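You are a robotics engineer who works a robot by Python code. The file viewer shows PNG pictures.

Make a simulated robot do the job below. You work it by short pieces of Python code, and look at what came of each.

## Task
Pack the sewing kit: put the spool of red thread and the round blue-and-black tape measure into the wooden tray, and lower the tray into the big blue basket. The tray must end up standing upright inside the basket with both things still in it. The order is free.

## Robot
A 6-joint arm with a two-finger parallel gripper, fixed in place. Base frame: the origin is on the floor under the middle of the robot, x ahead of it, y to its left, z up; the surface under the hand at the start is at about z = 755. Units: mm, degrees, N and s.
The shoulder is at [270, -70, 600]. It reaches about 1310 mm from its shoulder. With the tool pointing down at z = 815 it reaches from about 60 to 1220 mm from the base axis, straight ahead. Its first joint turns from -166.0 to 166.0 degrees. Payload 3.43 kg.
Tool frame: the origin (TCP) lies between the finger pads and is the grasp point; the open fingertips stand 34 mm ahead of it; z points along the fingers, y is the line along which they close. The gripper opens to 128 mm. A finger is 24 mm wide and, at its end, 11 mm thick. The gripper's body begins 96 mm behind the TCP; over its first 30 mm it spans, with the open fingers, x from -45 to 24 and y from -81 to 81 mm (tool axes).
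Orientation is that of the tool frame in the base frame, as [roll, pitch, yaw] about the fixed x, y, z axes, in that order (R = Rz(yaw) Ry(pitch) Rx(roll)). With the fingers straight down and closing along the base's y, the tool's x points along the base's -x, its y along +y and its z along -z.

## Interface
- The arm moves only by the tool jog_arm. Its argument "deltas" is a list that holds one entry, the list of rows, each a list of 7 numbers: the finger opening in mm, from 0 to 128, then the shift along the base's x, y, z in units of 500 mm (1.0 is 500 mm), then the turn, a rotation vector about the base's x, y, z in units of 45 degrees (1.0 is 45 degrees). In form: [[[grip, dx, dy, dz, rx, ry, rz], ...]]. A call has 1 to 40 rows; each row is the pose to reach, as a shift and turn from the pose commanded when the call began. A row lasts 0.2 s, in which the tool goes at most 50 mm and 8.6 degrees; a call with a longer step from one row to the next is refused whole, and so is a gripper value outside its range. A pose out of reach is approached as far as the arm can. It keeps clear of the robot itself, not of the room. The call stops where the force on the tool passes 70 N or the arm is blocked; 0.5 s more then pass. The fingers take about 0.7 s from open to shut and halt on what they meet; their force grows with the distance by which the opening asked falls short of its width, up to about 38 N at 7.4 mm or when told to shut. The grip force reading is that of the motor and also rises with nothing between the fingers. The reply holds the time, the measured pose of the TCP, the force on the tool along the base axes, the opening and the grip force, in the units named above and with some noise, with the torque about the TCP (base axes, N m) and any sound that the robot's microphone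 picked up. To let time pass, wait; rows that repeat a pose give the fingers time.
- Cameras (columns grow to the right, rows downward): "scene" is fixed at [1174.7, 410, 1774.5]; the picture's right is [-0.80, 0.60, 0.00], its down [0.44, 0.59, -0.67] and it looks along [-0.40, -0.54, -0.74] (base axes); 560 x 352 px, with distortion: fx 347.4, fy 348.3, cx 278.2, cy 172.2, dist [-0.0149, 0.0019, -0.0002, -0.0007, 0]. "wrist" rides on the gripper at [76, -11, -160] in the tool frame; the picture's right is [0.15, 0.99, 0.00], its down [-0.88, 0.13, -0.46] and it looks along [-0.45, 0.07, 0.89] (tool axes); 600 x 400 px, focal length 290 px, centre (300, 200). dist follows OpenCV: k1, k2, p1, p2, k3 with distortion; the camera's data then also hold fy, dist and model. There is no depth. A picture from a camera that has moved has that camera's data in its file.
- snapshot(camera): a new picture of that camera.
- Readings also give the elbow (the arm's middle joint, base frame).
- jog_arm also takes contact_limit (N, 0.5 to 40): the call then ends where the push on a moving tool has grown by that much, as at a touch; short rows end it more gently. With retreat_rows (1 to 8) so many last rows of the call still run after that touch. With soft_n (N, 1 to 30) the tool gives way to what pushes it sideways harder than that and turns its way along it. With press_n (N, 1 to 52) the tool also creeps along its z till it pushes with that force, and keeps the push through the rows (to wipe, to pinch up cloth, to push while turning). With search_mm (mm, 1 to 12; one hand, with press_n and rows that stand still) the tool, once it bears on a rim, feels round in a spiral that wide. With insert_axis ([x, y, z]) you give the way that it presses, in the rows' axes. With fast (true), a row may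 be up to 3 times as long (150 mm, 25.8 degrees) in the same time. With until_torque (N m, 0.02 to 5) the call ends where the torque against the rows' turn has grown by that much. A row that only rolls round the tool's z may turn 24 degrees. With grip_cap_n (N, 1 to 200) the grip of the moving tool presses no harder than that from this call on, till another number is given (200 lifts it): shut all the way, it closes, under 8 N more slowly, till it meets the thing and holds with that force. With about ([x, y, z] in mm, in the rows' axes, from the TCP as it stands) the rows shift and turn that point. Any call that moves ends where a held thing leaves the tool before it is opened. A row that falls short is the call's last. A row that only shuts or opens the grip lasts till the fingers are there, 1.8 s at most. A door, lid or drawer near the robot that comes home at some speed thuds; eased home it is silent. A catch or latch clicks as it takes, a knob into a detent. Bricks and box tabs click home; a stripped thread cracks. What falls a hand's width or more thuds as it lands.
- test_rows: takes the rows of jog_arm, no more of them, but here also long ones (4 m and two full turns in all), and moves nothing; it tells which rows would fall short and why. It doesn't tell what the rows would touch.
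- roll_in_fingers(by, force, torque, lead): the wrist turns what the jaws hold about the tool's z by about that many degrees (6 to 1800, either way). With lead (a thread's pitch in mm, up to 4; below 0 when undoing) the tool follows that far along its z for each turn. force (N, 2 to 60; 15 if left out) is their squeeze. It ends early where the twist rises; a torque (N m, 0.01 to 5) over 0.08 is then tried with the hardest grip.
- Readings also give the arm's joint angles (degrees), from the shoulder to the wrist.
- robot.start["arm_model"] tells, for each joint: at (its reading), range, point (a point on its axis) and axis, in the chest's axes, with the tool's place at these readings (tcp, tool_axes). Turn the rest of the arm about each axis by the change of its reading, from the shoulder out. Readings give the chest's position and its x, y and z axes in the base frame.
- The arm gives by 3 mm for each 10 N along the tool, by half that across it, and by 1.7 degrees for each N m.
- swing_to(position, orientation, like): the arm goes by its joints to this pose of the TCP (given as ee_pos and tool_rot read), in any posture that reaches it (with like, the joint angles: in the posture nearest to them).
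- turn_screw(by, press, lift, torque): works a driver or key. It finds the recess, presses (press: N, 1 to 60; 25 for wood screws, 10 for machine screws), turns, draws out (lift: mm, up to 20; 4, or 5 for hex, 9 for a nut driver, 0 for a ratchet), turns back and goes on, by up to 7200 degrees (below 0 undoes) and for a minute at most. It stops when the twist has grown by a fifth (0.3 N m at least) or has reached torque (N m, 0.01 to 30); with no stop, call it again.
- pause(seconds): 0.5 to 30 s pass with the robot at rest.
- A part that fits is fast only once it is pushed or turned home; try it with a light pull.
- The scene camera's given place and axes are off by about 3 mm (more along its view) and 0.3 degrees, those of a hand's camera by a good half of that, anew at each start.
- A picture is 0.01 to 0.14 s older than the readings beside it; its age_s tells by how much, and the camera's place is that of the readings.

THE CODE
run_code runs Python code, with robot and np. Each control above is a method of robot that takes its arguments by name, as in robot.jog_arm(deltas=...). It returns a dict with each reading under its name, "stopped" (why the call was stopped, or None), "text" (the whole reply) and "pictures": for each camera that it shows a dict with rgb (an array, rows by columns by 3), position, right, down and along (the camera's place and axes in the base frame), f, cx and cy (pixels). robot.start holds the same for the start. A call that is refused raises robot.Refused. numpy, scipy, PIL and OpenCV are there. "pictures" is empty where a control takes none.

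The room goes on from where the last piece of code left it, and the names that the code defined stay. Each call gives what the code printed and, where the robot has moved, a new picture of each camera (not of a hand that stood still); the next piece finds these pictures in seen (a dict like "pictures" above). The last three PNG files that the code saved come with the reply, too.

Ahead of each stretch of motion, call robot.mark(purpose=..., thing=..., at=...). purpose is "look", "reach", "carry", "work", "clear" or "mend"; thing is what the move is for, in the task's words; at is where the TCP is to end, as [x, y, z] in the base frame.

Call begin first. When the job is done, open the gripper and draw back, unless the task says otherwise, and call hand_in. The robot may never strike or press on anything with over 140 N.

Request:
begin()

```text
The code runs in /workdir/runs/start0.
t: 0.0
ee_pos: [768.4, -308.4, 926.4]
tool_rot: [179.8, -0.2, 180.0]
wrist_force: [0.4, 0.5, 0.5]
ft_torque: [0.03, 0.02, -0.05]
grip_width: 128.0
grip_force: 0.1
joint angles: [25.6, 1.6, 0.0, 92.6, 0.0, 85.8, -25.6]
elbow: [324.4, -94.2, 1173.8]
chest position: [270.6, -0.2, 599.0]
chest axes: [[1.0, 0.0, -0.0015], [0.0, 1.0, 0.0012], [0.0015, -0.0012, 1.0]]
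at 0 s; pictures: scene, wrist
```

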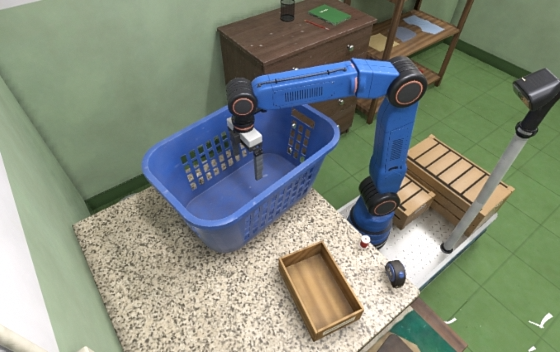

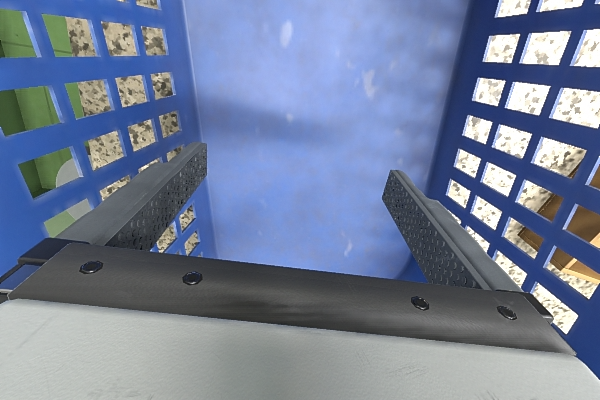

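```python
from PIL import Image
import cv2
s=robot.start
print(s.keys())
for k,v in s.items():
    if k!='pictures': print(k,v)
for c,p in s['pictures'].items():
    print(c,{k:(v if k!='rgb' else v.shape) for k,v in p.items()})
sc=s['pictures']['scene']
def crop(p,box,k,name):
    im=Image.fromarray(p['rgb'] if isinstance(p,dict) else p).crop(box); im=im.resize((im.width*k,im.height*k),Image.BICUBIC); im.save(name)
crop(sc,(260,215,430,350),7,'a.png')
crop(sc,(130,80,350,265),5,'b.png')
```

```text
dict_keys(['stopped', 'text', 't', 'ee_pos', 'tool_rot', 'wrist_force', 'ft_torque', 'grip_width', 'grip_force', 'joint angles', 'elbow', 'chest position', 'chest axes', 'pictures', 'arm_model'])
stopped None
text t: 0.0
ee_pos: [768.4, -308.4, 926.4]
tool_rot: [179.8, -0.2, 180.0]
wrist_force: [0.4, 0.5, 0.5]
ft_torque: [0.03, 0.02, -0.05]
grip_width: 128.0
grip_force: 0.1
joint angles: [25.6, 1.6, 0.0, 92.6, 0.0, 85.8, -25.6]
elbow: [324.4, -94.2, 1173.8]
chest position: [270.6, -0.2, 599.0]
chest axes: [[1.0, 0.0, -0.0015], [0.0, 1.0, 0.0012], [0.0015, -0.0012, 1.0]]
t 0.0
ee_pos [768.4, -308.4, 926.4]
tool_rot [179.8, -0.2, 180.0]
wrist_force [0.4, 0.5, 0.5]
ft_torque [0.03, 0.02, -0.05]
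grip_width 128.0
grip_force 0.1
joint angles [25.6, 1.6, 0.0, 92.6, 0.0, 85.8, -25.6]
elbow [324.4, -94.2, 1173.8]
chest position [270.6, -0.2, 599.0]
chest axes [[1.0, 0.0, -0.0015], [0.0, 1.0, 0.0012], [0.0015, -0.0012, 1.0]]
arm_model {'at': [25.56, 1.64, 0.0, 92.57, 0.0, 85.76, -25.56], 'range': [[-164.0, 164.0], [-84.0, 118.0], [0.0, 0.0], [2.0, 147.0], [-164.0, 164.0], [-115.0, 115.0], [-172.0, 172.0]], 'point': [[-0.7, -69.5, -163.3], [-0.9, -69.3, 1.7], [3.2, -71.2, 173.4], [53.4, -95.0, 572.7], [196.7, -163.5, 606.3], [495.1, -306.2, 582.7], [495.2, -306.3, 512.7]], 'axis': [[0.0015, -0.0012, -1.0], [0.4315, 0.9021, -0.0004], [0.0, 0.0, 0.0], [0.4315, 0.9021, -0.0004], [0.8998, -0.4304, -0.0714], [0.4315, 0.9021, -0.0005], [0.002, -0.0015, -1.0]], 'slides': [False, False, False, False, False, False, False], 'tcp': [495.6, -306.6, 331.7], 'tool_axes': [[-1.0, 0.0, -0.002], [0.0, 1.0, -0.0015], [0.002, -0.0015, -1.0]]}
scene {'position': array([1174.7,  410. , 1774.5]), 'right': array([-0.8019,  0.5974,  0.    ]), 'down': array([ 0.4416,  0.5927, -0.6736]), 'along': array([-0.4024, -0.5401, -0.7391]), 'f': 347.4, 'cx': 278.2, 'cy': 172.2, 'fy': 348.3, 'dist': array([-0.0149,  0.0019, -0.0002, -0.0007,  0.    ]), 'model': 'radial', 'age_s': 0.076, 'rgb': (352, 560, 3)}
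wrist {'position': array([ 692.5, -320.5, 1086.8]), 'right': array([-0.1465,  0.9892,  0.0017]), 'down': array([0.8812, 0.1297, 0.4545]), 'along': array([ 0.4495,  0.0681, -0.8907]), 'f': 290.2, 'cx': 300.0, 'cy': 200.0, 'age_s': 0.079, 'rgb': (400, 600, 3)}
at 0 s; pictures: a.png, b.png
```

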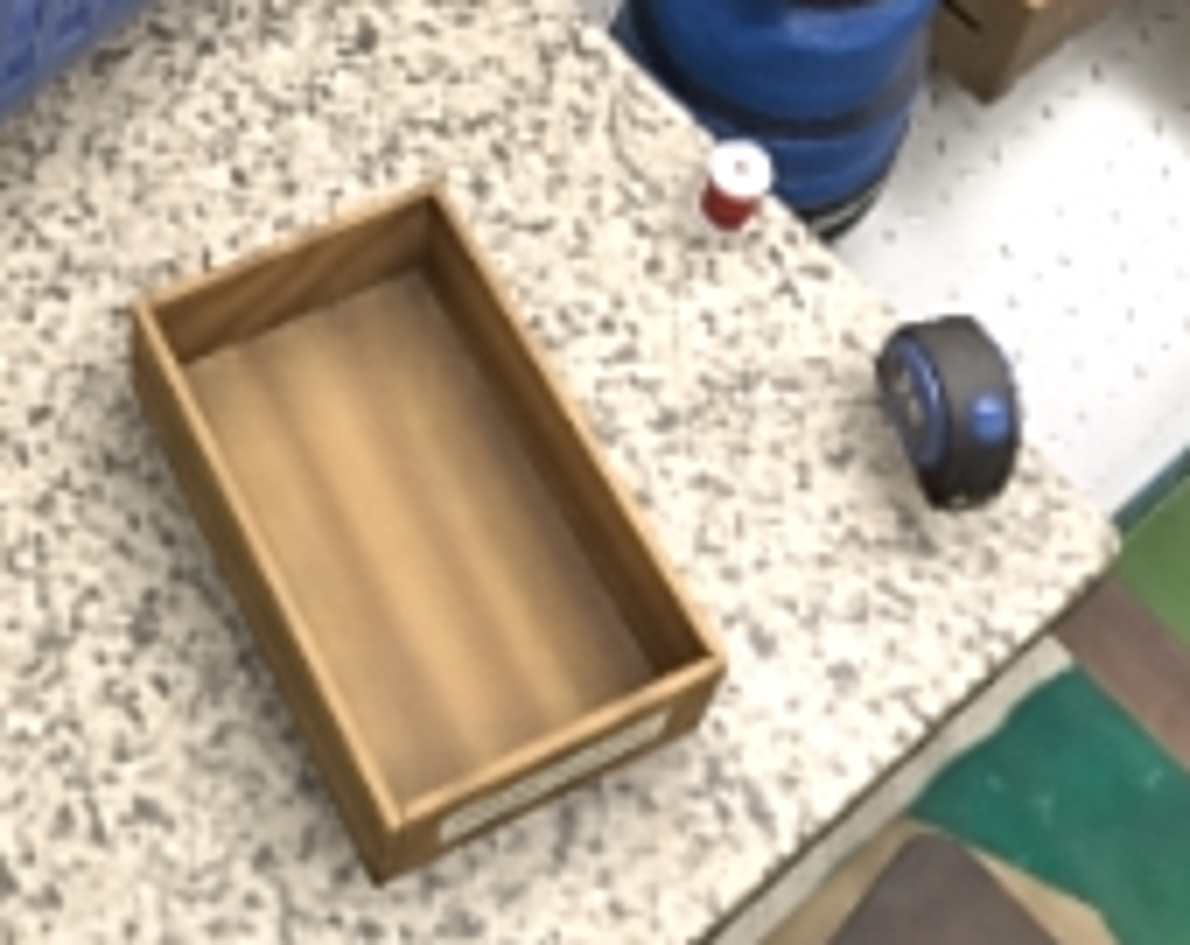

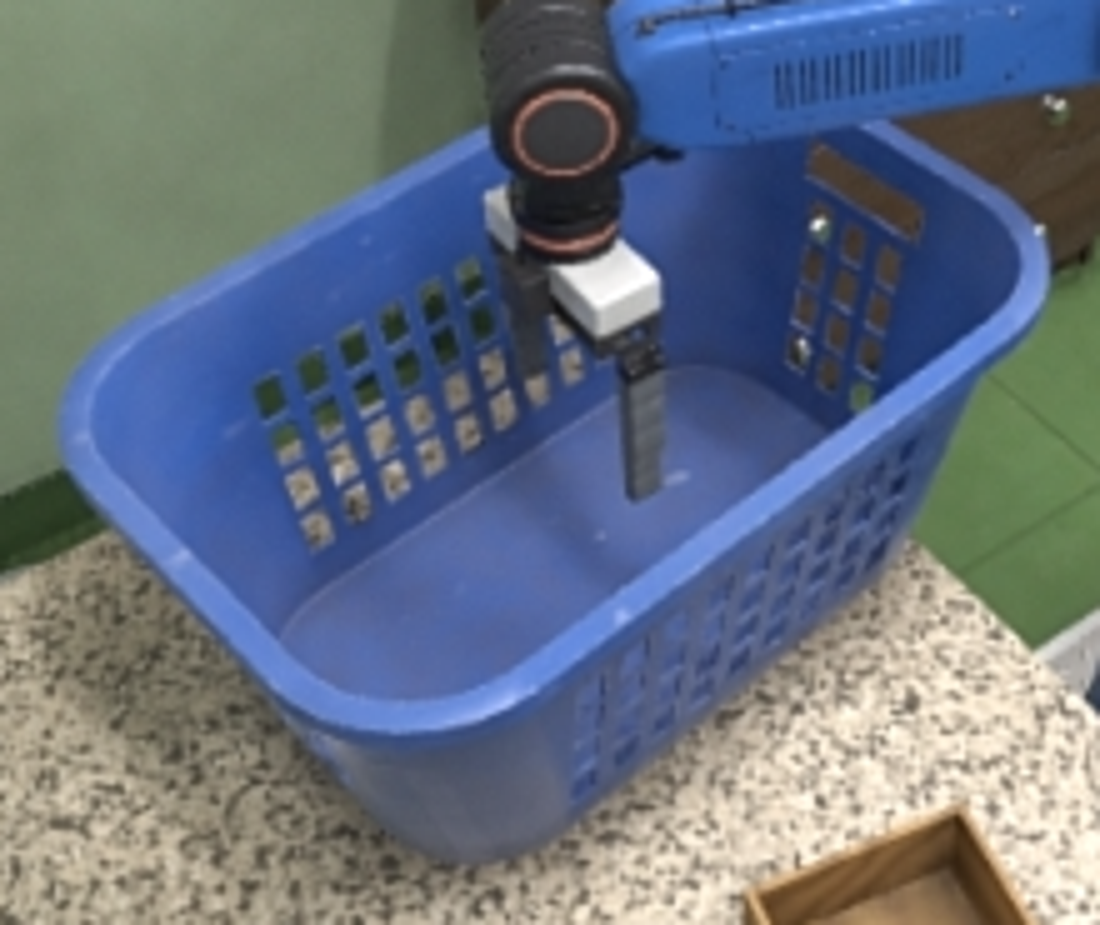

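```python
def ray(p,u,v):
    fx=p['f']; fy=p.get('fy',fx)
    if 'dist' in p:
        K=np.array([[fx,0,p['cx']],[0,fy,p['cy']],[0,0,1]])
        x,y=cv2.undistortPoints(np.array([[[u,v]]],float),K,np.array(p['dist'],float))[0,0]
    else: x,y=(u-p['cx'])/fx,(v-p['cy'])/fy
    d=np.array(p['along'])+x*np.array(p['right'])+y*np.array(p['down'])
    return np.array(p['position'],float),d/np.linalg.norm(d)
def onz(p,u,v,z):
    o,d=ray(p,u,v); return o+d*(z-o[2])/d[2]
def proj(p,P):
    q=np.array(P,float)-p['position']; z=q@p['along']; x=q@p['right']/z; y=q@p['down']/z
    if 'dist' in p:
        k1,k2,p1,p2,k3=p['dist']; r=x*x+y*y; g=1+k1*r+k2*r*r
        x,y=x*g+2*p1*x*y+p2*(r+2*x*x), y*g+p1*(r+2*y*y)+2*p2*x*y
    return np.array([p['cx']+p['f']*x,p['cy']+p.get('fy',p['f'])*y]).T
def tri(obs):
    A=np.zeros((3,3));b=np.zeros(3)
    for p,u,v in obs:
        o,d=ray(p,u,v);M=np.eye(3)-np.outer(d,d);A+=M;b+=M@o
    return np.linalg.solve(A,b)
np.set_printoptions(precision=1,suppress=True)
A=lambda x,y:(260+x/7-.5,215+y/7-.5)
B=lambda x,y:(130+x/5-.5,80+y/5-.5)
for z in (745,750,755):
    print(z,'bottom corner',onz(sc,*A(380,884),z),'other',onz(sc,*A(697,730),z), onz(sc,*A(132,375),z))
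for z in (810,820,830,840):
    print(z,[onz(sc,*A(*q),z) for q in [(392,830),(724,660),(436,180),(137,303)]])
print('spool base',onz(sc,*A(727,210),752),[onz(sc,*A(740,168),z) for z in (780,790,800)])
print('tape',[onz(sc,*A(950,410),z) for z in (775,785,795)])
print('table', [onz(sc,*A(*q),750) for q in [(600,30),(1118,535),(700,930)]])
for z in (980,1000,1020,1040):
    print(z,[onz(sc,*B(*q),z) for q in [(180,555),(620,615),(1040,260),(930,150),(480,135),(150,310),(62,420),(400,735)]])
print([onz(sc,*B(*q),755) for q in [(285,630),(330,590),(600,405),(700,365),(760,385),(830,425),(470,865),(560,835),(870,590)]])
ims=[robot.snapshot(camera='scene')['pictures']['scene']['rgb'].astype(float) for i in range(8)]
avg=np.mean(ims,0).astype(np.uint8)
crop(avg,(345,225,420,295),14,'a.png')
crop(avg,(0,0,560,352),2,'b.png')
```

```text
745 bottom corner [913.7 226.1 745. ] other [769.1 259.2 745. ] [861.8  -9.1 745. ]
750 bottom corner [914.9 227.  750. ] other [771.1 259.9 750. ] [863.3  -7.  750. ]
755 bottom corner [916.2 227.9 755. ] other [773.  260.7 755. ] [864.8  -5.  755. ]
810 [array([914. , 225.7, 810. ]), array([766.5, 255.9, 810. ]), array([713. ,  23.2, 810. ]), array([859.4,  -8.7, 810. ])]
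820 [array([916.7, 227.7, 820. ]), array([770.8, 257.5, 820. ]), array([717.8,  27.3, 820. ]), array([862.6,  -4.4, 820. ])]
830 [array([919.4, 229.6, 830. ]), array([775. , 259.1, 830. ]), array([722.6,  31.3, 830. ]), array([865.9,  -0. , 830. ])]
840 [array([922.1, 231.5, 840. ]), array([779.2, 260.7, 840. ]), array([727.4,  35.3, 840. ]), array([869.2,   4.3, 840. ])]
spool base [584.4  95.9 752. ] [array([579.2,  92.4, 780. ]), array([585.2,  95.6, 790. ]), array([591.2,  98.8, 800. ])]
tape [array([591.8, 232.7, 775. ]), array([597.7, 234.5, 785. ]), array([603.5, 236.3, 795. ])]
table [array([559.3, -16.6, 750. ]), array([563.8, 311.5, 750. ]), array([825.5, 315.2, 750. ])]
980 [array([1052.9, -311. ,  980. ]), array([ 869. , -118.9,  980. ]), array([ 463.5, -200.4,  980. ]), array([ 444. , -339.4,  980. ]), array([ 702.1, -554.1,  980. ]), array([ 979.4, -521.3,  980. ]), array([1066.5, -458.6,  980. ]), array([1010.2, -122.5,  980. ])]
1000 [array([1055.9, -292.8, 1000. ]), array([ 876.7, -105.6, 1000. ]), array([ 481.4, -185.1, 1000. ]), array([ 462.4, -320.5, 1000. ]), array([ 714. , -529.8, 1000. ]), array([ 984.3, -497.9, 1000. ]), array([1069.2, -436.7, 1000. ]), array([1014.3, -109.1, 1000. ])]
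1020 [array([1059. , -274.7, 1020. ]), array([ 884.4,  -92.2, 1020. ]), array([ 499.3, -169.7, 1020. ]), array([ 480.8, -301.6, 1020. ]), array([ 725.9, -505.6, 1020. ]), array([ 989.2, -474.5, 1020. ]), array([1071.9, -414.9, 1020. ]), array([1018.4,  -95.7, 1020. ])]
1040 [array([1062.1, -256.5, 1040. ]), array([ 892.1,  -78.9, 1040. ]), array([ 517.2, -154.3, 1040. ]), array([ 499.2, -282.8, 1040. ]), array([ 737.8, -481.3, 1040. ]), array([ 994.1, -451. , 1040. ]), array([1074.7, -393. , 1040. ]), array([1022.6,  -82.3, 1040. ])]
[array([ 986.5, -403.5,  755. ]), array([ 942.7, -417. ,  755. ]), array([ 675.3, -457.1,  755. ]), array([ 582.3, -446. ,  755. ]), array([ 556.3, -397.2,  755. ]), array([ 538.3, -326.9,  755. ]), array([ 976.3, -156.9,  755. ]), array([ 916.8, -140.4,  755. ]), array([ 620. , -176.7,  755. ])]
at 0 s; pictures: a.png, b.png
```

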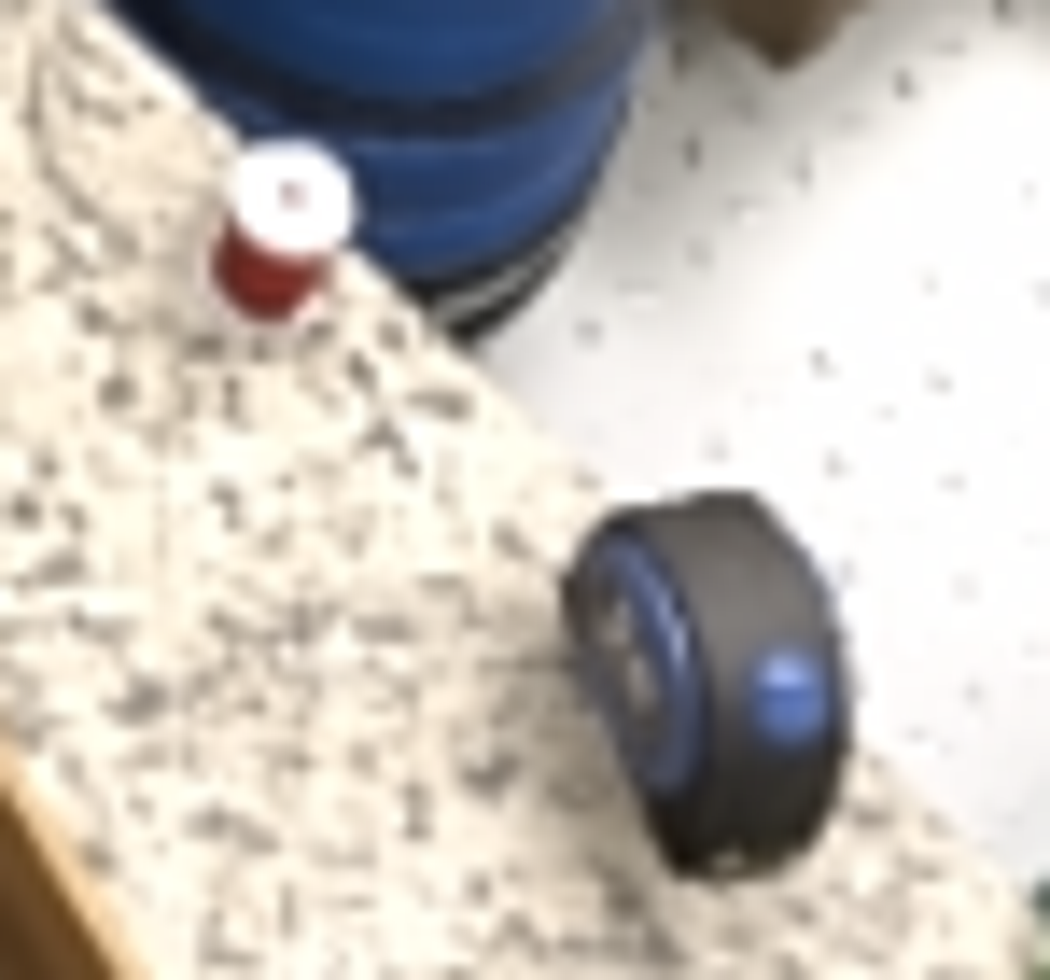

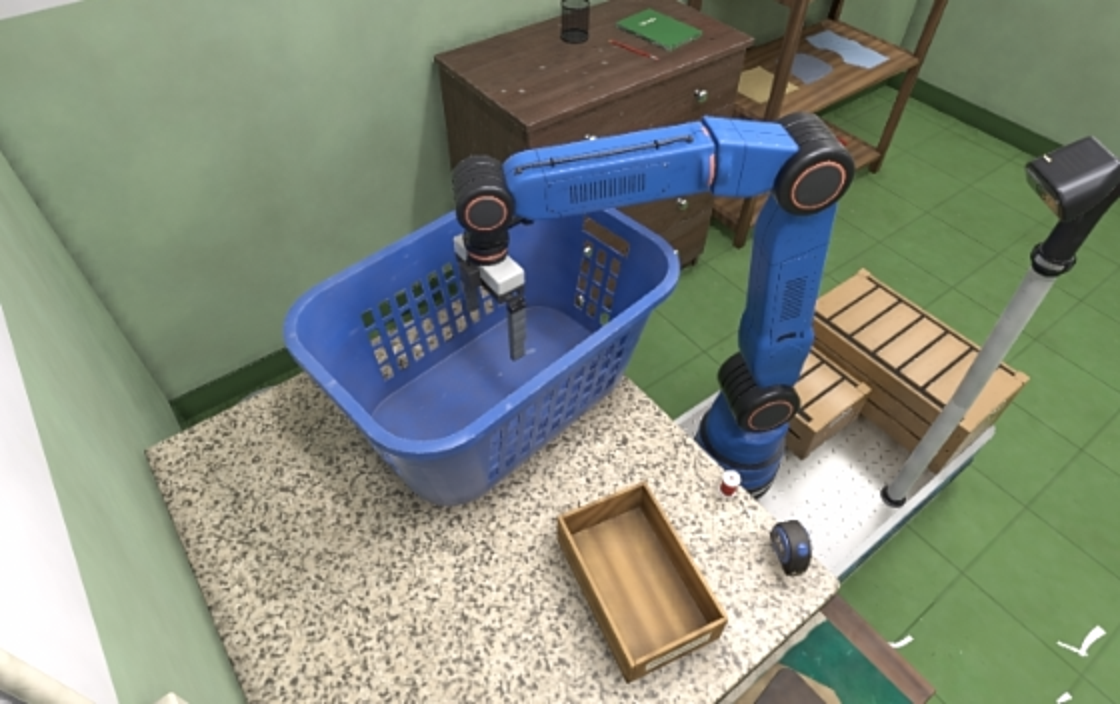

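```python
from scipy.spatial.transform import Rotation as Rot
from scipy.interpolate import BSpline
C=lambda x,y:(345+x/14-.5,225+y/14-.5)
print(onz(sc,*C(610,510),805),onz(sc,*C(750,490),805),onz(sc,*C(670,875),765),onz(sc,*C(780,870),765))
cmd={'p':np.array(s['ee_pos'],float),'yaw':0.0,'g':128.0}
def smooth(x): x=np.clip(x,0,1); return x*x*(3-2*x)
def plan(ctrl,yaw=None,g=None,yaw_span=(0,1),g_span=(0,1),vmax=42,acc=12,wmax=7.5,deg=2):
    P=np.array([cmd['p']]+[np.array(c,float) for c in ctrl]); n=len(P); k=min(deg,n-1)
    t=np.r_[[0]*k,np.linspace(0,1,n-k+1),[1]*k]
    X=BSpline(t,P,k)(np.linspace(0,1,1001))
    L=np.r_[0,np.cumsum(np.linalg.norm(np.diff(X,axis=0),axis=1))]; u=L/L[-1]
    yaw=cmd['yaw'] if yaw is None else yaw; g=cmd['g'] if g is None else g
    Y=cmd['yaw']+(yaw-cmd['yaw'])*smooth((u-yaw_span[0])/(yaw_span[1]-yaw_span[0]))
    G=cmd['g']+(g-cmd['g'])*np.clip((u-g_span[0])/(g_span[1]-g_span[0]),0,1)
    S=np.r_[0,np.cumsum(np.maximum(np.diff(L),np.abs(np.diff(Y))*vmax/wmax))]
    N=1
    while True:
        i=np.arange(N); v=np.minimum(vmax,acc*np.minimum(i+.7,N-i-.3))
        if v.sum()>=S[-1]: break
        N+=1
    q=np.cumsum(v)/v.sum()*S[-1]
    return np.c_[np.interp(q,S,G),np.array([np.interp(q,S,X[:,j]) for j in range(3)]).T,np.interp(q,S,Y)]
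def rows(W): return [[[float(w[0]),*[float(a) for a in (w[1:4]-cmd['p'])/500],0.,0.,float((w[4]-cmd['yaw'])/45)] for w in np.array(W)]]
def go(W,**kw):
    W=np.array(W,float)
    r=robot.jog_arm(deltas=rows(W),**kw)
    if r['stopped']:
        print('STOPPED',r['stopped']); cmd['p']=np.array(r['ee_pos'],float); cmd['yaw']=(r['tool_rot'][2])%360-180
    else: cmd.update(p=W[-1,1:4].copy(),yaw=W[-1,4],g=W[-1,0])
    print(r['text']); return r
def grip(g,n=1,**kw): return go([[g,*cmd['p'],cmd['yaw']]]*n,**kw)
W=plan([(760,-300,1115),(600,60,1125),(586,96,885)],yaw=68,g=70,yaw_span=(.15,.9),g_span=(.3,.7))
print(W)
print(robot.test_rows(deltas=rows(W))['text'])
```

```text
[595.9 198.2 805. ] [567.5 213.5 805. ] [628.1 255.9 765. ] [608.1 269.5 765. ]
[[ 128.   768.  -307.9  934.7    0. ]
 [ 128.   766.7 -306.   954.7    0. ]
 [ 128.   763.4 -300.4  986.     0. ]
 [ 128.   756.6 -287.2 1024.6    0. ]
 [ 128.   746.4 -266.2 1058.8    1.1]
 [ 128.   733.1 -237.8 1085.7    4.5]
 [ 124.   717.7 -204.1 1104.2    9.6]
 [ 115.3  701.3 -167.6 1114.9   16.2]
 [ 106.7  684.8 -130.7 1119.5   23.5]
 [  98.7  669.2  -95.7 1119.5   30.9]
 [  90.8  654.1  -61.6 1114.3   38.3]
 [  82.6  639.3  -28.  1102.4   45.7]
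 [  74.   625.     4.5 1082.    53. ]
 [  70.   612.8   32.4 1053.9   59.3]
 [  70.   603.3   54.6 1020.3   64.2]
 [  70.   596.    71.5  983.2   67.2]
 [  70.   590.8   84.   944.    68. ]
 [  70.   587.9   91.2  913.    68. ]
 [  70.   586.5   94.7  893.2   68. ]
 [  70.   586.    96.   885.    68. ]]
every row is in reach
at 0 s; pictures: scene, wrist
```

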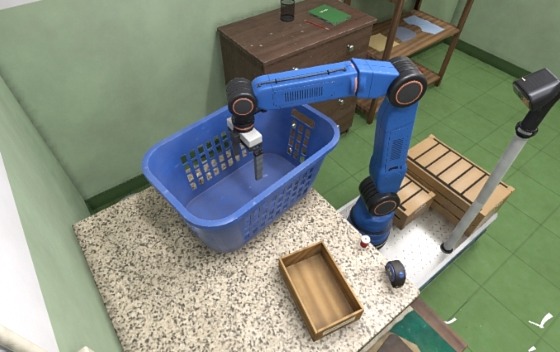

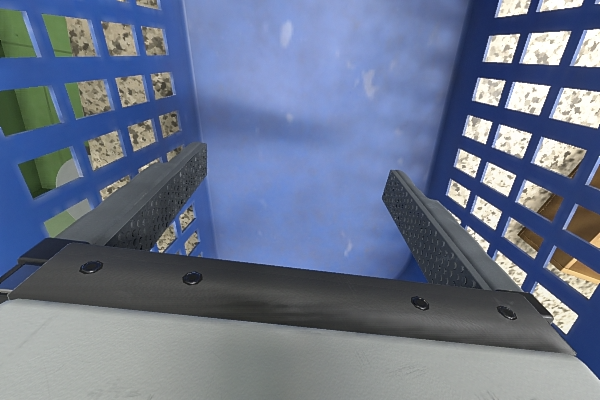

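```python
robot.mark(purpose='reach',thing='spool of red thread',at=[586,96,792])
W=plan([(762,-302,1130),(600,65,1130),(586,96,880)],yaw=65,g=70,yaw_span=(.15,.9),g_span=(.3,.7))
r=go(W)
```

```text
t: 5.3
ee_pos: [586.9, 96.0, 882.4]
tool_rot: [-180.0, 0.0, -115.2]
wrist_force: [-0.6, -0.8, 0.5]
ft_torque: [0.0, 0.02, -0.02]
grip_width: 71.1
grip_force: 0.2
joint angles: [-28.0, -18.0, 0.0, 116.0, -0.1, 81.8, -36.8]
elbow: [152.3, -133.0, 1157.6]
joints allow a turn about the tool's z of: [210.0, -130.0]
chest position: [270.4, 0.1, 599.1]
chest axes: [[1.0, 0.0, -0.0012], [0.0, 1.0, 0.0006], [0.0012, -0.0006, 1.0]]
at 5 s; pictures: scene, wrist
```

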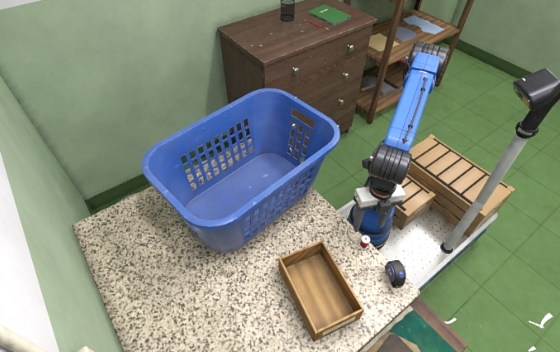

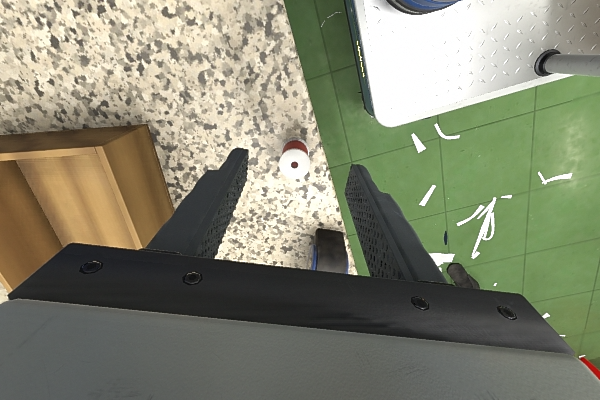

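```python
w1=seen['wrist']; s1=seen['scene']
crop(w1,(250,120,370,290),6,'a.png')
crop(w1,(0,100,200,300),5,'b.png')
crop(s1,(130,80,350,265),5,'c.png')
P=tri([(w1,294.5,165),(sc,*C(292,195))]);print(P,proj(w1,P),proj(sc,P),C(292,195))
```

```text
[594.5 102.3 808.1] [293.2 164.1] [365.8 238.5] (365.35714285714283, 238.42857142857142)
at 5 s; pictures: a.png, b.png, c.png
```

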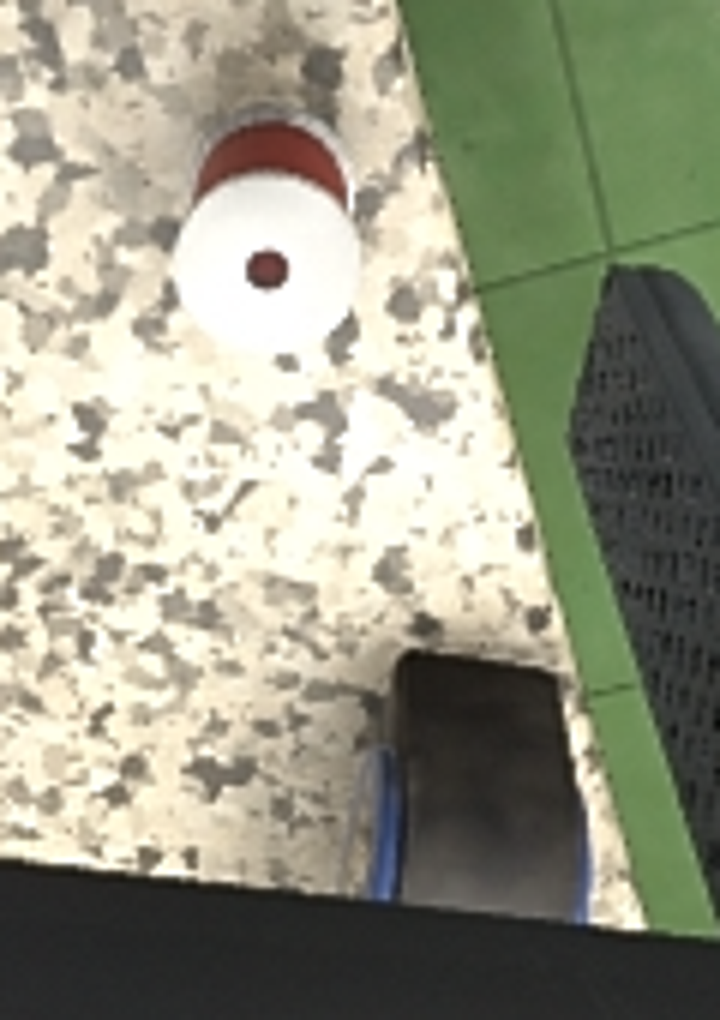

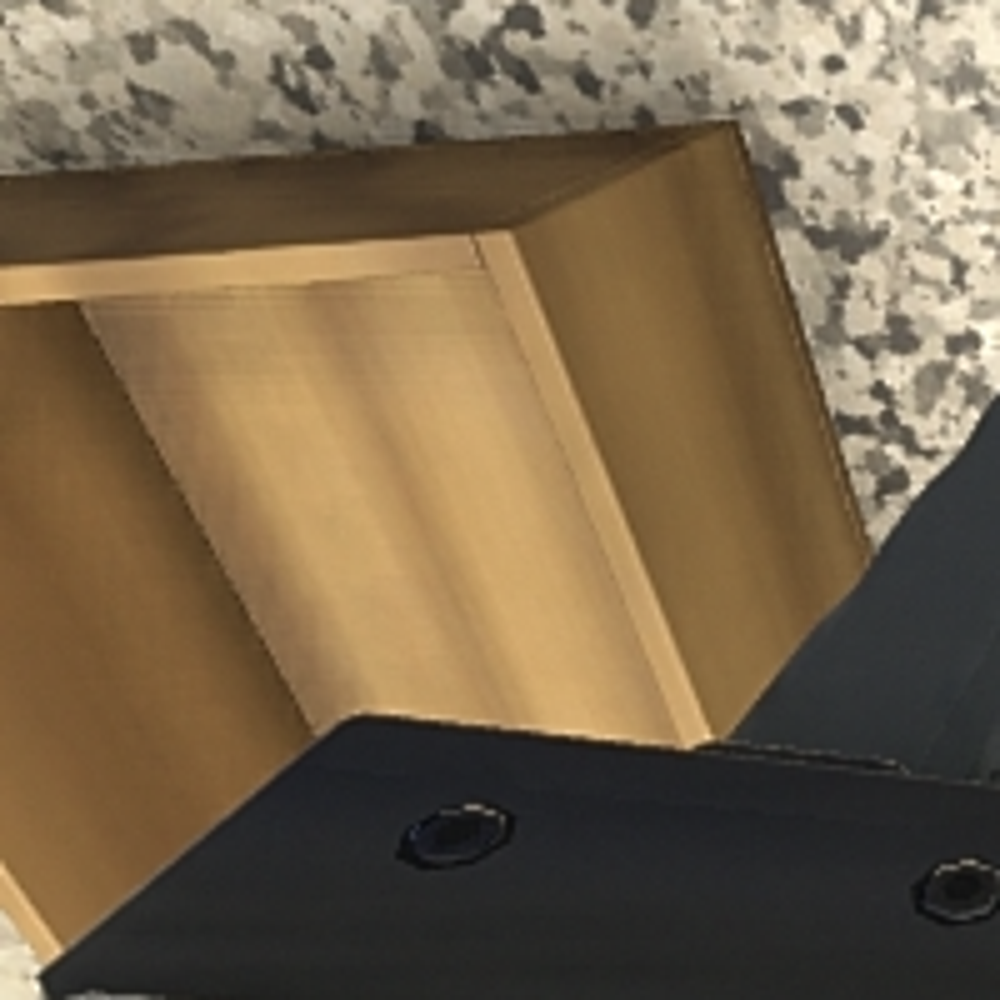

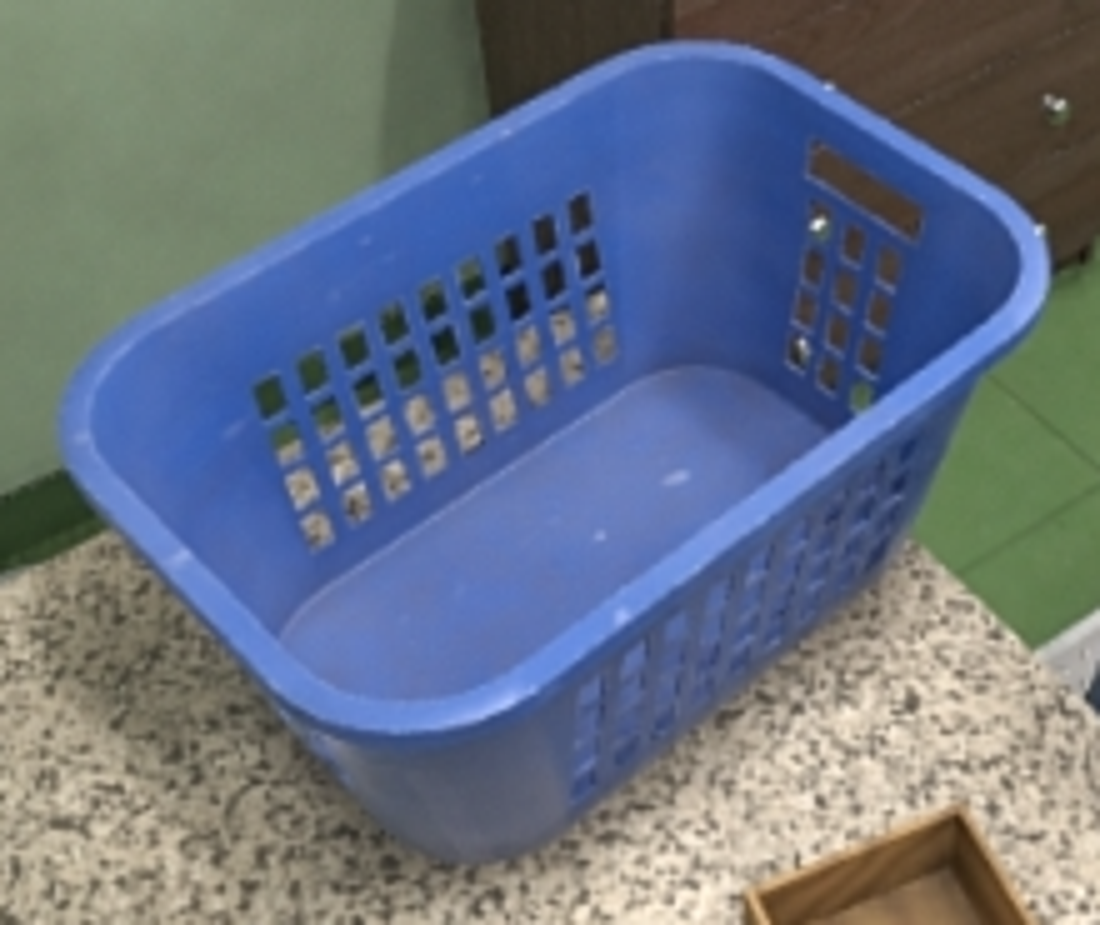

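```python
D=lambda x,y:(x/5-.5,100+y/5-.5)
E=lambda x,y:(250+x/6-.5,120+y/6-.5)
P=tri([(w1,*D(512,230)),(sc,*A(436,180))]);print('tray corner',P,proj(w1,P),D(512,230))
P=tri([(w1,*E(267,269)),(sc,*C(292,195))]);print('spool',P)
for z in (745,750,755,760,765): print(z,onz(w1,*D(738,120),z), onz(w1,*E(272,104),z+2))
for z in (820,825,830,835,840): print(z,onz(w1,*D(512,230),z),onz(w1,*D(714,740),z),onz(w1,*D(0,268),z),onz(w1,*D(485,267),z),onz(w1,*D(0,905),z))
for z in (790,795,800,805,810): print(z,onz(w1,*E(267,269),z),np.linalg.norm(onz(w1,*E(175,262),z)-onz(w1,*E(360,275),z)))
print('tape',[ (onz(w1,*E(402,650),z),onz(w1,*E(555,672),z)) for z in (755,765,775)])
def ortho(p,z,xs,ys):
    X,Y=np.meshgrid(xs,ys);uv=proj(p,np.c_[X.ravel(),Y.ravel(),np.full(X.size,z)]).astype(np.float32)
    return cv2.remap(p['rgb'],uv[:,0].reshape(X.shape),uv[:,1].reshape(X.shape),cv2.INTER_CUBIC)
sa=dict(sc);sa['rgb']=avg
for z in range(740,772,3):
    a=cv2.GaussianBlur(ortho(w1,z,np.arange(575,700),np.arange(-20,25)).mean(2).astype(np.float32),(0,0),2)
    b=ortho(sa,z,np.arange(560,715),np.arange(-35,40)).mean(2).astype(np.float32)
    m=cv2.matchTemplate(b,a,cv2.TM_CCOEFF_NORMED);_,mx,_,l=cv2.minMaxLoc(m)
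    a=cv2.GaussianBlur(ortho(w1,z,np.arange(620,690),np.arange(-10,85)).mean(2).astype(np.float32),(0,0),2)
    b=ortho(sa,z,np.arange(605,705),np.arange(-25,100)).mean(2).astype(np.float32)
    m=cv2.matchTemplate(b,a,cv2.TM_CCOEFF_NORMED);_,mx2,_,l2=cv2.minMaxLoc(m)
    print(z,round(mx,3),np.array(l)-15,round(mx2,3),np.array(l2)-15)
```

```text
tray corner [723.6  36.  833.9] [ 97.6 142.4] (101.9, 145.5)
spool [594.6 102.  807.8]
745 [731.9  39.5 745. ] [592.   95.4 747. ]
750 [729.1  39.2 750. ] [591.6  94.1 752. ]
755 [726.3  38.9 755. ] [591.1  92.9 757. ]
760 [723.5  38.6 760. ] [590.6  91.6 762. ]
765 [720.6  38.3 765. ] [590.1  90.4 767. ]
820 [732.5  40.  820. ] [753.9 136.5 820. ] [814.5  21.8 820. ] [740.2  44.  820. ] [913.5 131.2 820. ]
825 [728.7  39.6 825. ] [749.6 133.9 825. ] [808.9  21.8 825. ] [736.2  43.5 825. ] [905.6 128.8 825. ]
830 [724.9  39.2 830. ] [745.4 131.3 830. ] [803.3  21.9 830. ] [732.3  43.1 830. ] [897.8 126.3 830. ]
835 [721.1  38.8 835. ] [741.1 128.8 835. ] [797.6  21.9 835. ] [728.3  42.6 835. ] [889.9 123.9 835. ]
840 [717.3  38.4 840. ] [736.8 126.2 840. ] [792.   21.9 840. ] [724.3  42.1 840. ] [882.1 121.4 840. ]
790 [596.2 108.9 790. ] 28.41936184246709
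795 [595.6 107.2 795. ] 27.856602202022163
800 [594.9 105.5 800. ] 27.29384256157735
805 [594.3 103.7 805. ] 26.73108292113243
810 [593.6 102.  810. ] 26.168323280687503
tape [(array([598.9, 203.6, 755. ]), array([571.5, 217.1, 755. ])), (array([597.7, 197.2, 765. ]), array([571.2, 210.3, 765. ])), (array([596.5, 190.9, 775. ]), array([571. , 203.5, 775. ]))]
740 0.65 [-15 -15] 0.571 [-15 -15]
743 0.861 [-15 -14] 0.837 [-15 -14]
746 0.876 [-13 -13] 0.863 [-13 -13]
749 0.878 [-11 -12] 0.87 [-11 -12]
752 0.865 [ -9 -11] 0.874 [ -8 -11]
755 0.857 [ -6 -10] 0.871 [-6 -9]
758 0.845 [-4 -9] 0.871 [-3 -8]
761 0.83 [-2 -8] 0.86 [-1 -7]
764 0.824 [ 1 -7] 0.848 [ 2 -5]
767 0.796 [ 3 -6] 0.833 [ 4 -4]
770 0.748 [ 6 -5] 0.813 [ 7 -3]
at 5 s; pictures: none, as the robot has not moved
```

```python
from PIL import ImageDraw
def toolR(r): return Rot.from_euler('xyz',r['tool_rot'],degrees=True).as_matrix()
def overlay(p,box,k,name,polys):
    im=Image.fromarray(p['rgb']).crop(box); im=im.resize((im.width*k,im.height*k),Image.BICUBIC); d=ImageDraw.Draw(im)
    for P in polys:
        uv=(proj(p,np.array(P))+.5-np.array(box[:2]))*k
        d.line([tuple(q) for q in uv]+[tuple(uv[0])],fill=(255,0,0),width=1)
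    im.save(name)
def tips(r):
    R=toolR(r);h=r['grip_width']/2;o=[]
    for sg in (1,-1):
        o.append([r['ee_pos']+R@np.array(q) for q in [(12,sg*h,34),(-12,sg*h,34),(-12,sg*(h+11),34),(12,sg*(h+11),34)]])
    return o
overlay(w1,(200,130,400,230),6,'a.png',tips(r))
overlay(sa,(220,120,280,190),14,'b.png',tips(s))
overlay(s1,(345,190,410,255),14,'c.png',tips(r))
w0=s['pictures']['wrist']
print([proj(w0,np.array(t)) for t in tips(s)])
```

```text
[array([[392.2, 168.9],
       [382.9, 198.6],
       [397.1, 200.5],
       [407.1, 171. ]]), array([[211. , 143. ],
       [210.7, 175.3],
       [195.3, 173.2],
       [194.7, 140.7]])]
at 5 s; pictures: a.png, b.png, c.png
```

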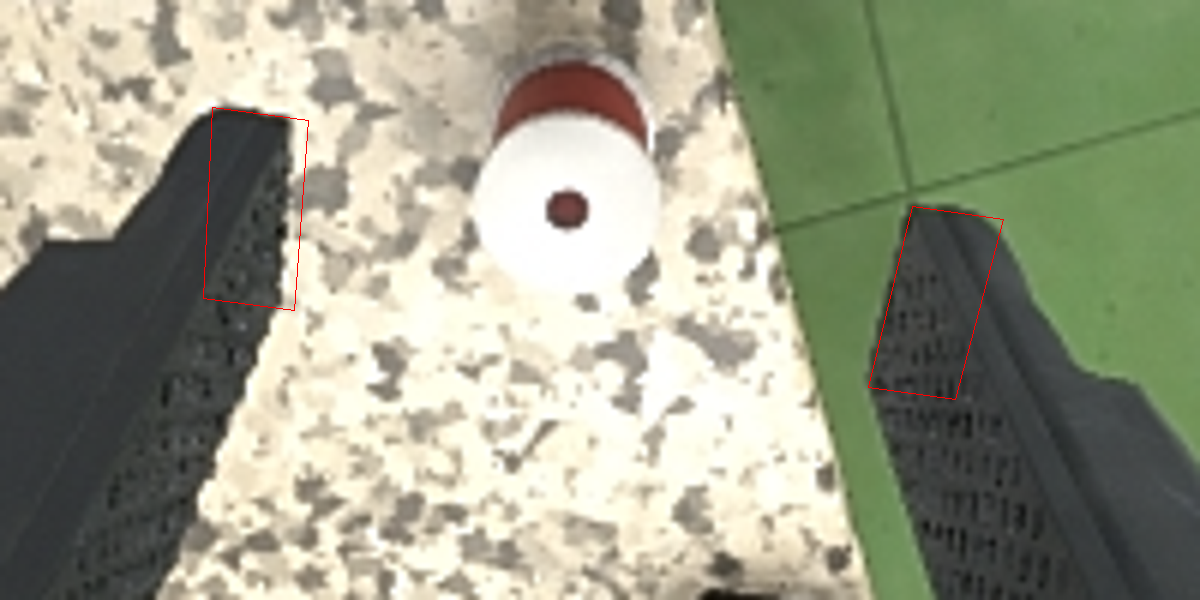

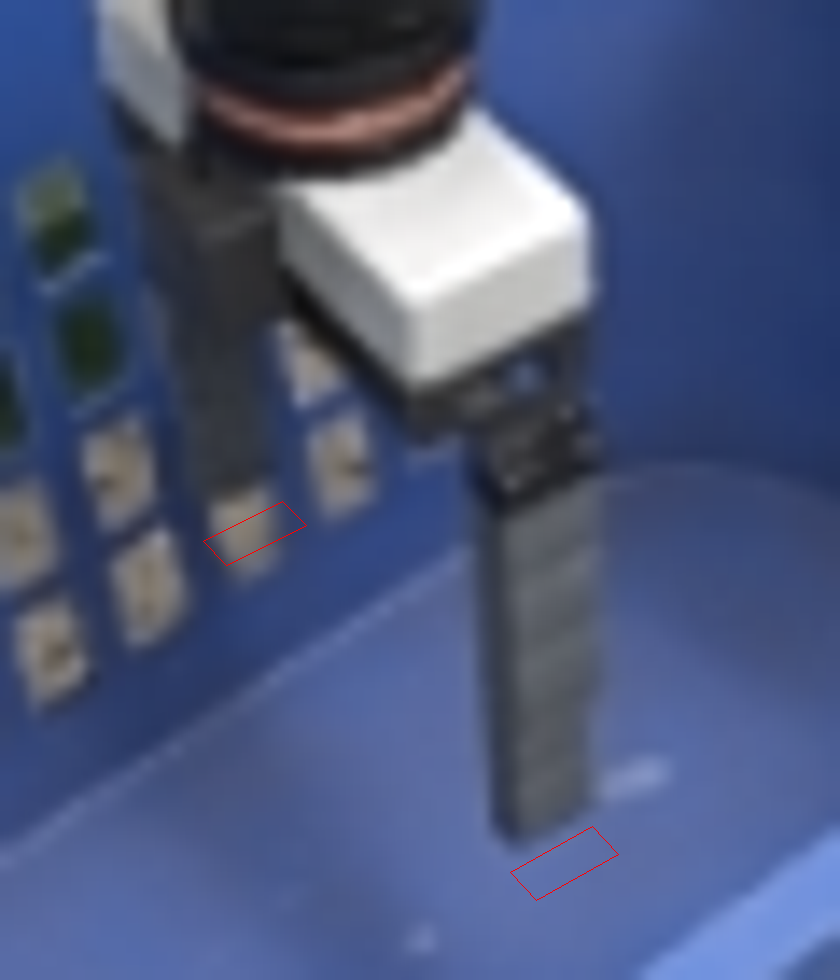

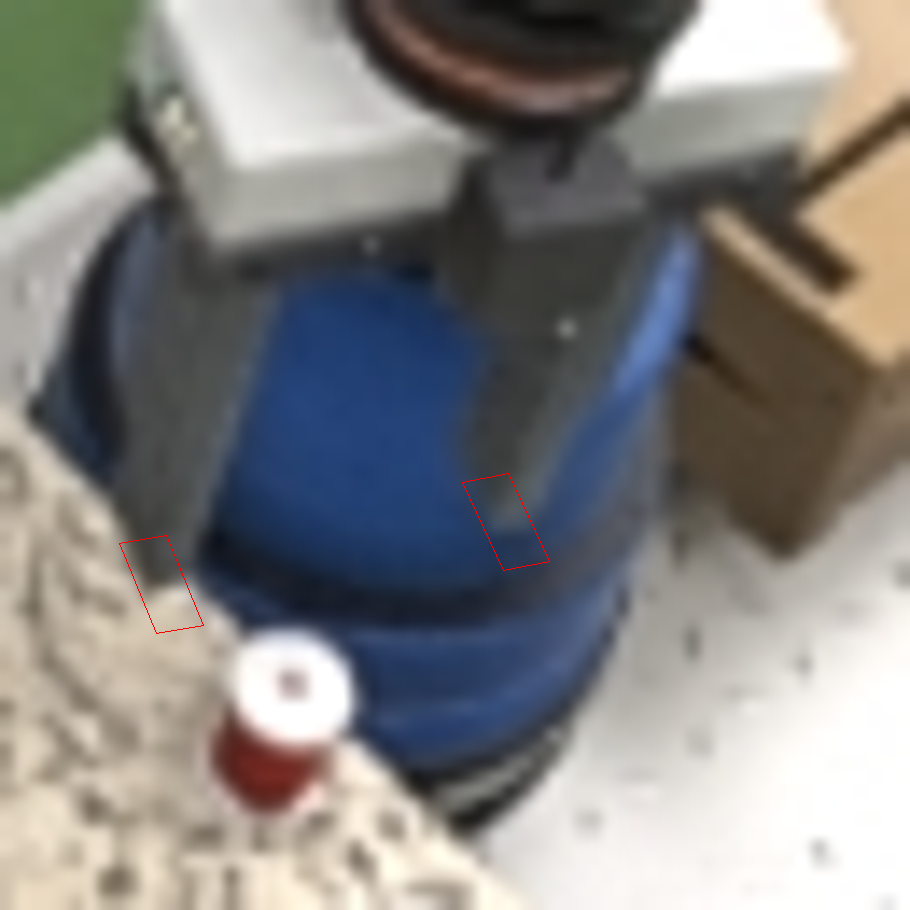

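```python
def fix(p):
    q=dict(p)
    if 'dist' in p: q['cx']=p['cx']-1.1; q['cy']=p['cy']-3.1
    else: q['cx']=p['cx']-1.3
    return q
S=fix(sa);W1=fix(w1)
P=tri([(W1,*D(512,230)),(S,*A(436,180))]);print('tray corner',P,proj(W1,P),D(512,230))
P=tri([(W1,*E(267,269)),(S,*C(292,195))]);print('spool',P,proj(W1,P),E(267,269))
for z in range(743,762,3):
    a=cv2.GaussianBlur(ortho(W1,z,np.arange(620,690),np.arange(-10,85)).mean(2).astype(np.float32),(0,0),2)
    b=ortho(S,z,np.arange(605,705),np.arange(-25,100)).mean(2).astype(np.float32)
    m=cv2.matchTemplate(b,a,cv2.TM_CCOEFF_NORMED);_,mx2,_,l2=cv2.minMaxLoc(m)
    print(z,round(mx2,3),np.array(l2)-15)
for z in (818,822,826): print(z,[onz(S,*A(*q),z) for q in [(392,830),(724,660),(436,180),(137,303)]],onz(W1,*D(512,230),z))
print(onz(W1,*D(738,120),751), onz(W1,*E(267,269),795))
```

```text
tray corner [725.9  40.1 827.2] [102.4 145.8] (101.9, 145.5)
spool [594.1 107.5 795.9] [294.4 164.5] (294.0, 164.33333333333334)
743 0.839 [-9 -4]
746 0.85 [-7 -2]
749 0.875 [-4 -1]
752 0.886 [-2  0]
755 0.888 [1 1]
758 0.891 [3 3]
761 0.896 [6 4]
818 [array([918.9, 234.9, 818. ]), array([773.7, 264.9, 818. ]), array([721.5,  36.9, 818. ]), array([865.5,   5.1, 818. ])] [733.1  40.5 818. ]
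822 [array([920. , 235.6, 822. ]), array([775.3, 265.5, 822. ]), array([723.4,  38.5, 822. ]), array([866.8,   6.8, 822. ])] [730.   40.2 822. ]
826 [array([921. , 236.3, 826. ]), array([777. , 266.1, 826. ]), array([725.3,  40. , 826. ]), array([868.1,   8.4, 826. ])] [727.   39.8 826. ]
[727.3  39.5 751. ] [594.5 107.5 795. ]
at 5 s; pictures: none, as the robot has not moved
```

```python
robot.mark(purpose='reach',thing='spool of red thread',at=[594,107.5,796])
W=plan([(594,107.5,850),(594,107.5,795)],vmax=30,acc=9)
W=np.vstack([W,[0,*W[-1,1:]]])
r=go(W,grip_cap_n=15)
```

```text
t: 10.8
ee_pos: [592.3, 108.7, 797.7]
tool_rot: [-179.9, -0.1, -115.2]
wrist_force: [-0.5, 0.5, 0.2]
ft_torque: [0.03, 0.02, 0.0]
grip_width: 0.1
grip_force: 7.8
joint angles: [-29.2, -15.4, 0.0, 124.0, -0.2, 71.3, -35.5]
elbow: [177.1, -122.3, 1161.5]
joints allow a turn about the tool's z of: [200.0, -130.0]
chest position: [270.4, 0.2, 599.1]
chest axes: [[1.0, 0.0, -0.0012], [0.0, 1.0, 0.0005], [0.0012, -0.0005, 1.0]]
at 11 s; pictures: scene, wrist
```

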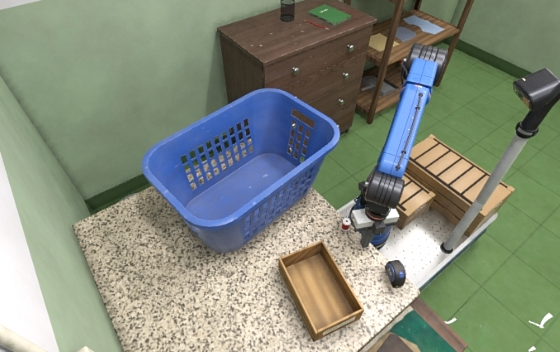

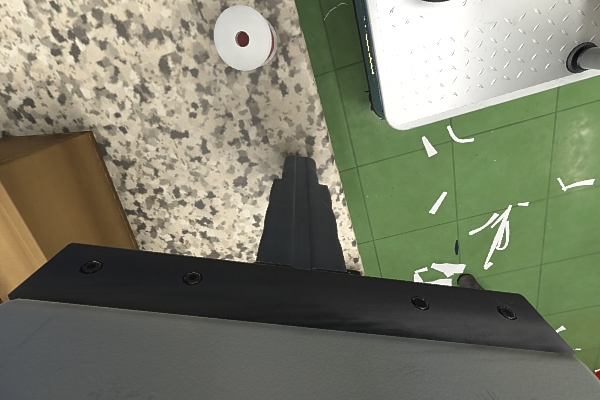

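```python
w2=seen['wrist']; s2=seen['scene']; W2=fix(w2); S2=fix(s2); r2=r
crop(w2,(190,0,310,90),8,'a.png')
overlay(S2,(325,200,410,270),12,'b.png',tips(r))
overlay(W2,(240,130,360,280),6,'c.png',tips(r))
for z in range(743,770,3):
    a=ortho(W1,z,np.arange(620,690),np.arange(10,85)).mean(2).astype(np.float32)
    b=ortho(W2,z,np.arange(605,705),np.arange(-5,100)).mean(2).astype(np.float32)
    m=cv2.matchTemplate(b,a,cv2.TM_CCOEFF_NORMED);_,mx2,_,l2=cv2.minMaxLoc(m)
    print(z,round(mx2,3),np.array(l2)-15)
print(tri([(W2,242,39.5),(S2,346,220.5)]))
print({k:v for k,v in r.items() if k not in('pictures','text')})
print({k:v for k,v in w2.items() if k!='rgb'})
```

```text
743 0.871 [1 0]
746 0.891 [1 0]
749 0.87 [1 0]
752 0.904 [0 0]
755 0.915 [0 0]
758 0.871 [0 0]
761 0.837 [-1  0]
764 0.831 [-1  1]
767 0.798 [-1  1]
[596.2  21.3 797.4]
{'stopped': None, 't': 10.8, 'ee_pos': [592.3, 108.7, 797.7], 'tool_rot': [-179.9, -0.1, -115.2], 'wrist_force': [-0.5, 0.5, 0.2], 'ft_torque': [0.03, 0.02, 0.0], 'grip_width': 0.1, 'grip_force': 7.8, 'joint angles': [-29.2, -15.4, 0.0, 124.0, -0.2, 71.3, -35.5], 'elbow': [177.1, -122.3, 1161.5], "joints allow a turn about the tool's z of": [200.0, -130.0], 'chest position': [270.4, 0.2, 599.1], 'chest axes': [[1.0, 0.0, -0.0012], [0.0, 1.0, 0.0005], [0.0012, -0.0005, 1.0]]}
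{'position': array([570.9,  34.7, 958.6]), 'right': array([-1. ,  0.3, -0. ]), 'down': array([0.3, 0.9, 0.5]), 'along': array([ 0.1,  0.4, -0.9]), 'f': 290.2, 'cx': 300.0, 'cy': 200.0, 'age_s': 0.071}
at 11 s; pictures: a.png, b.png, c.png
```

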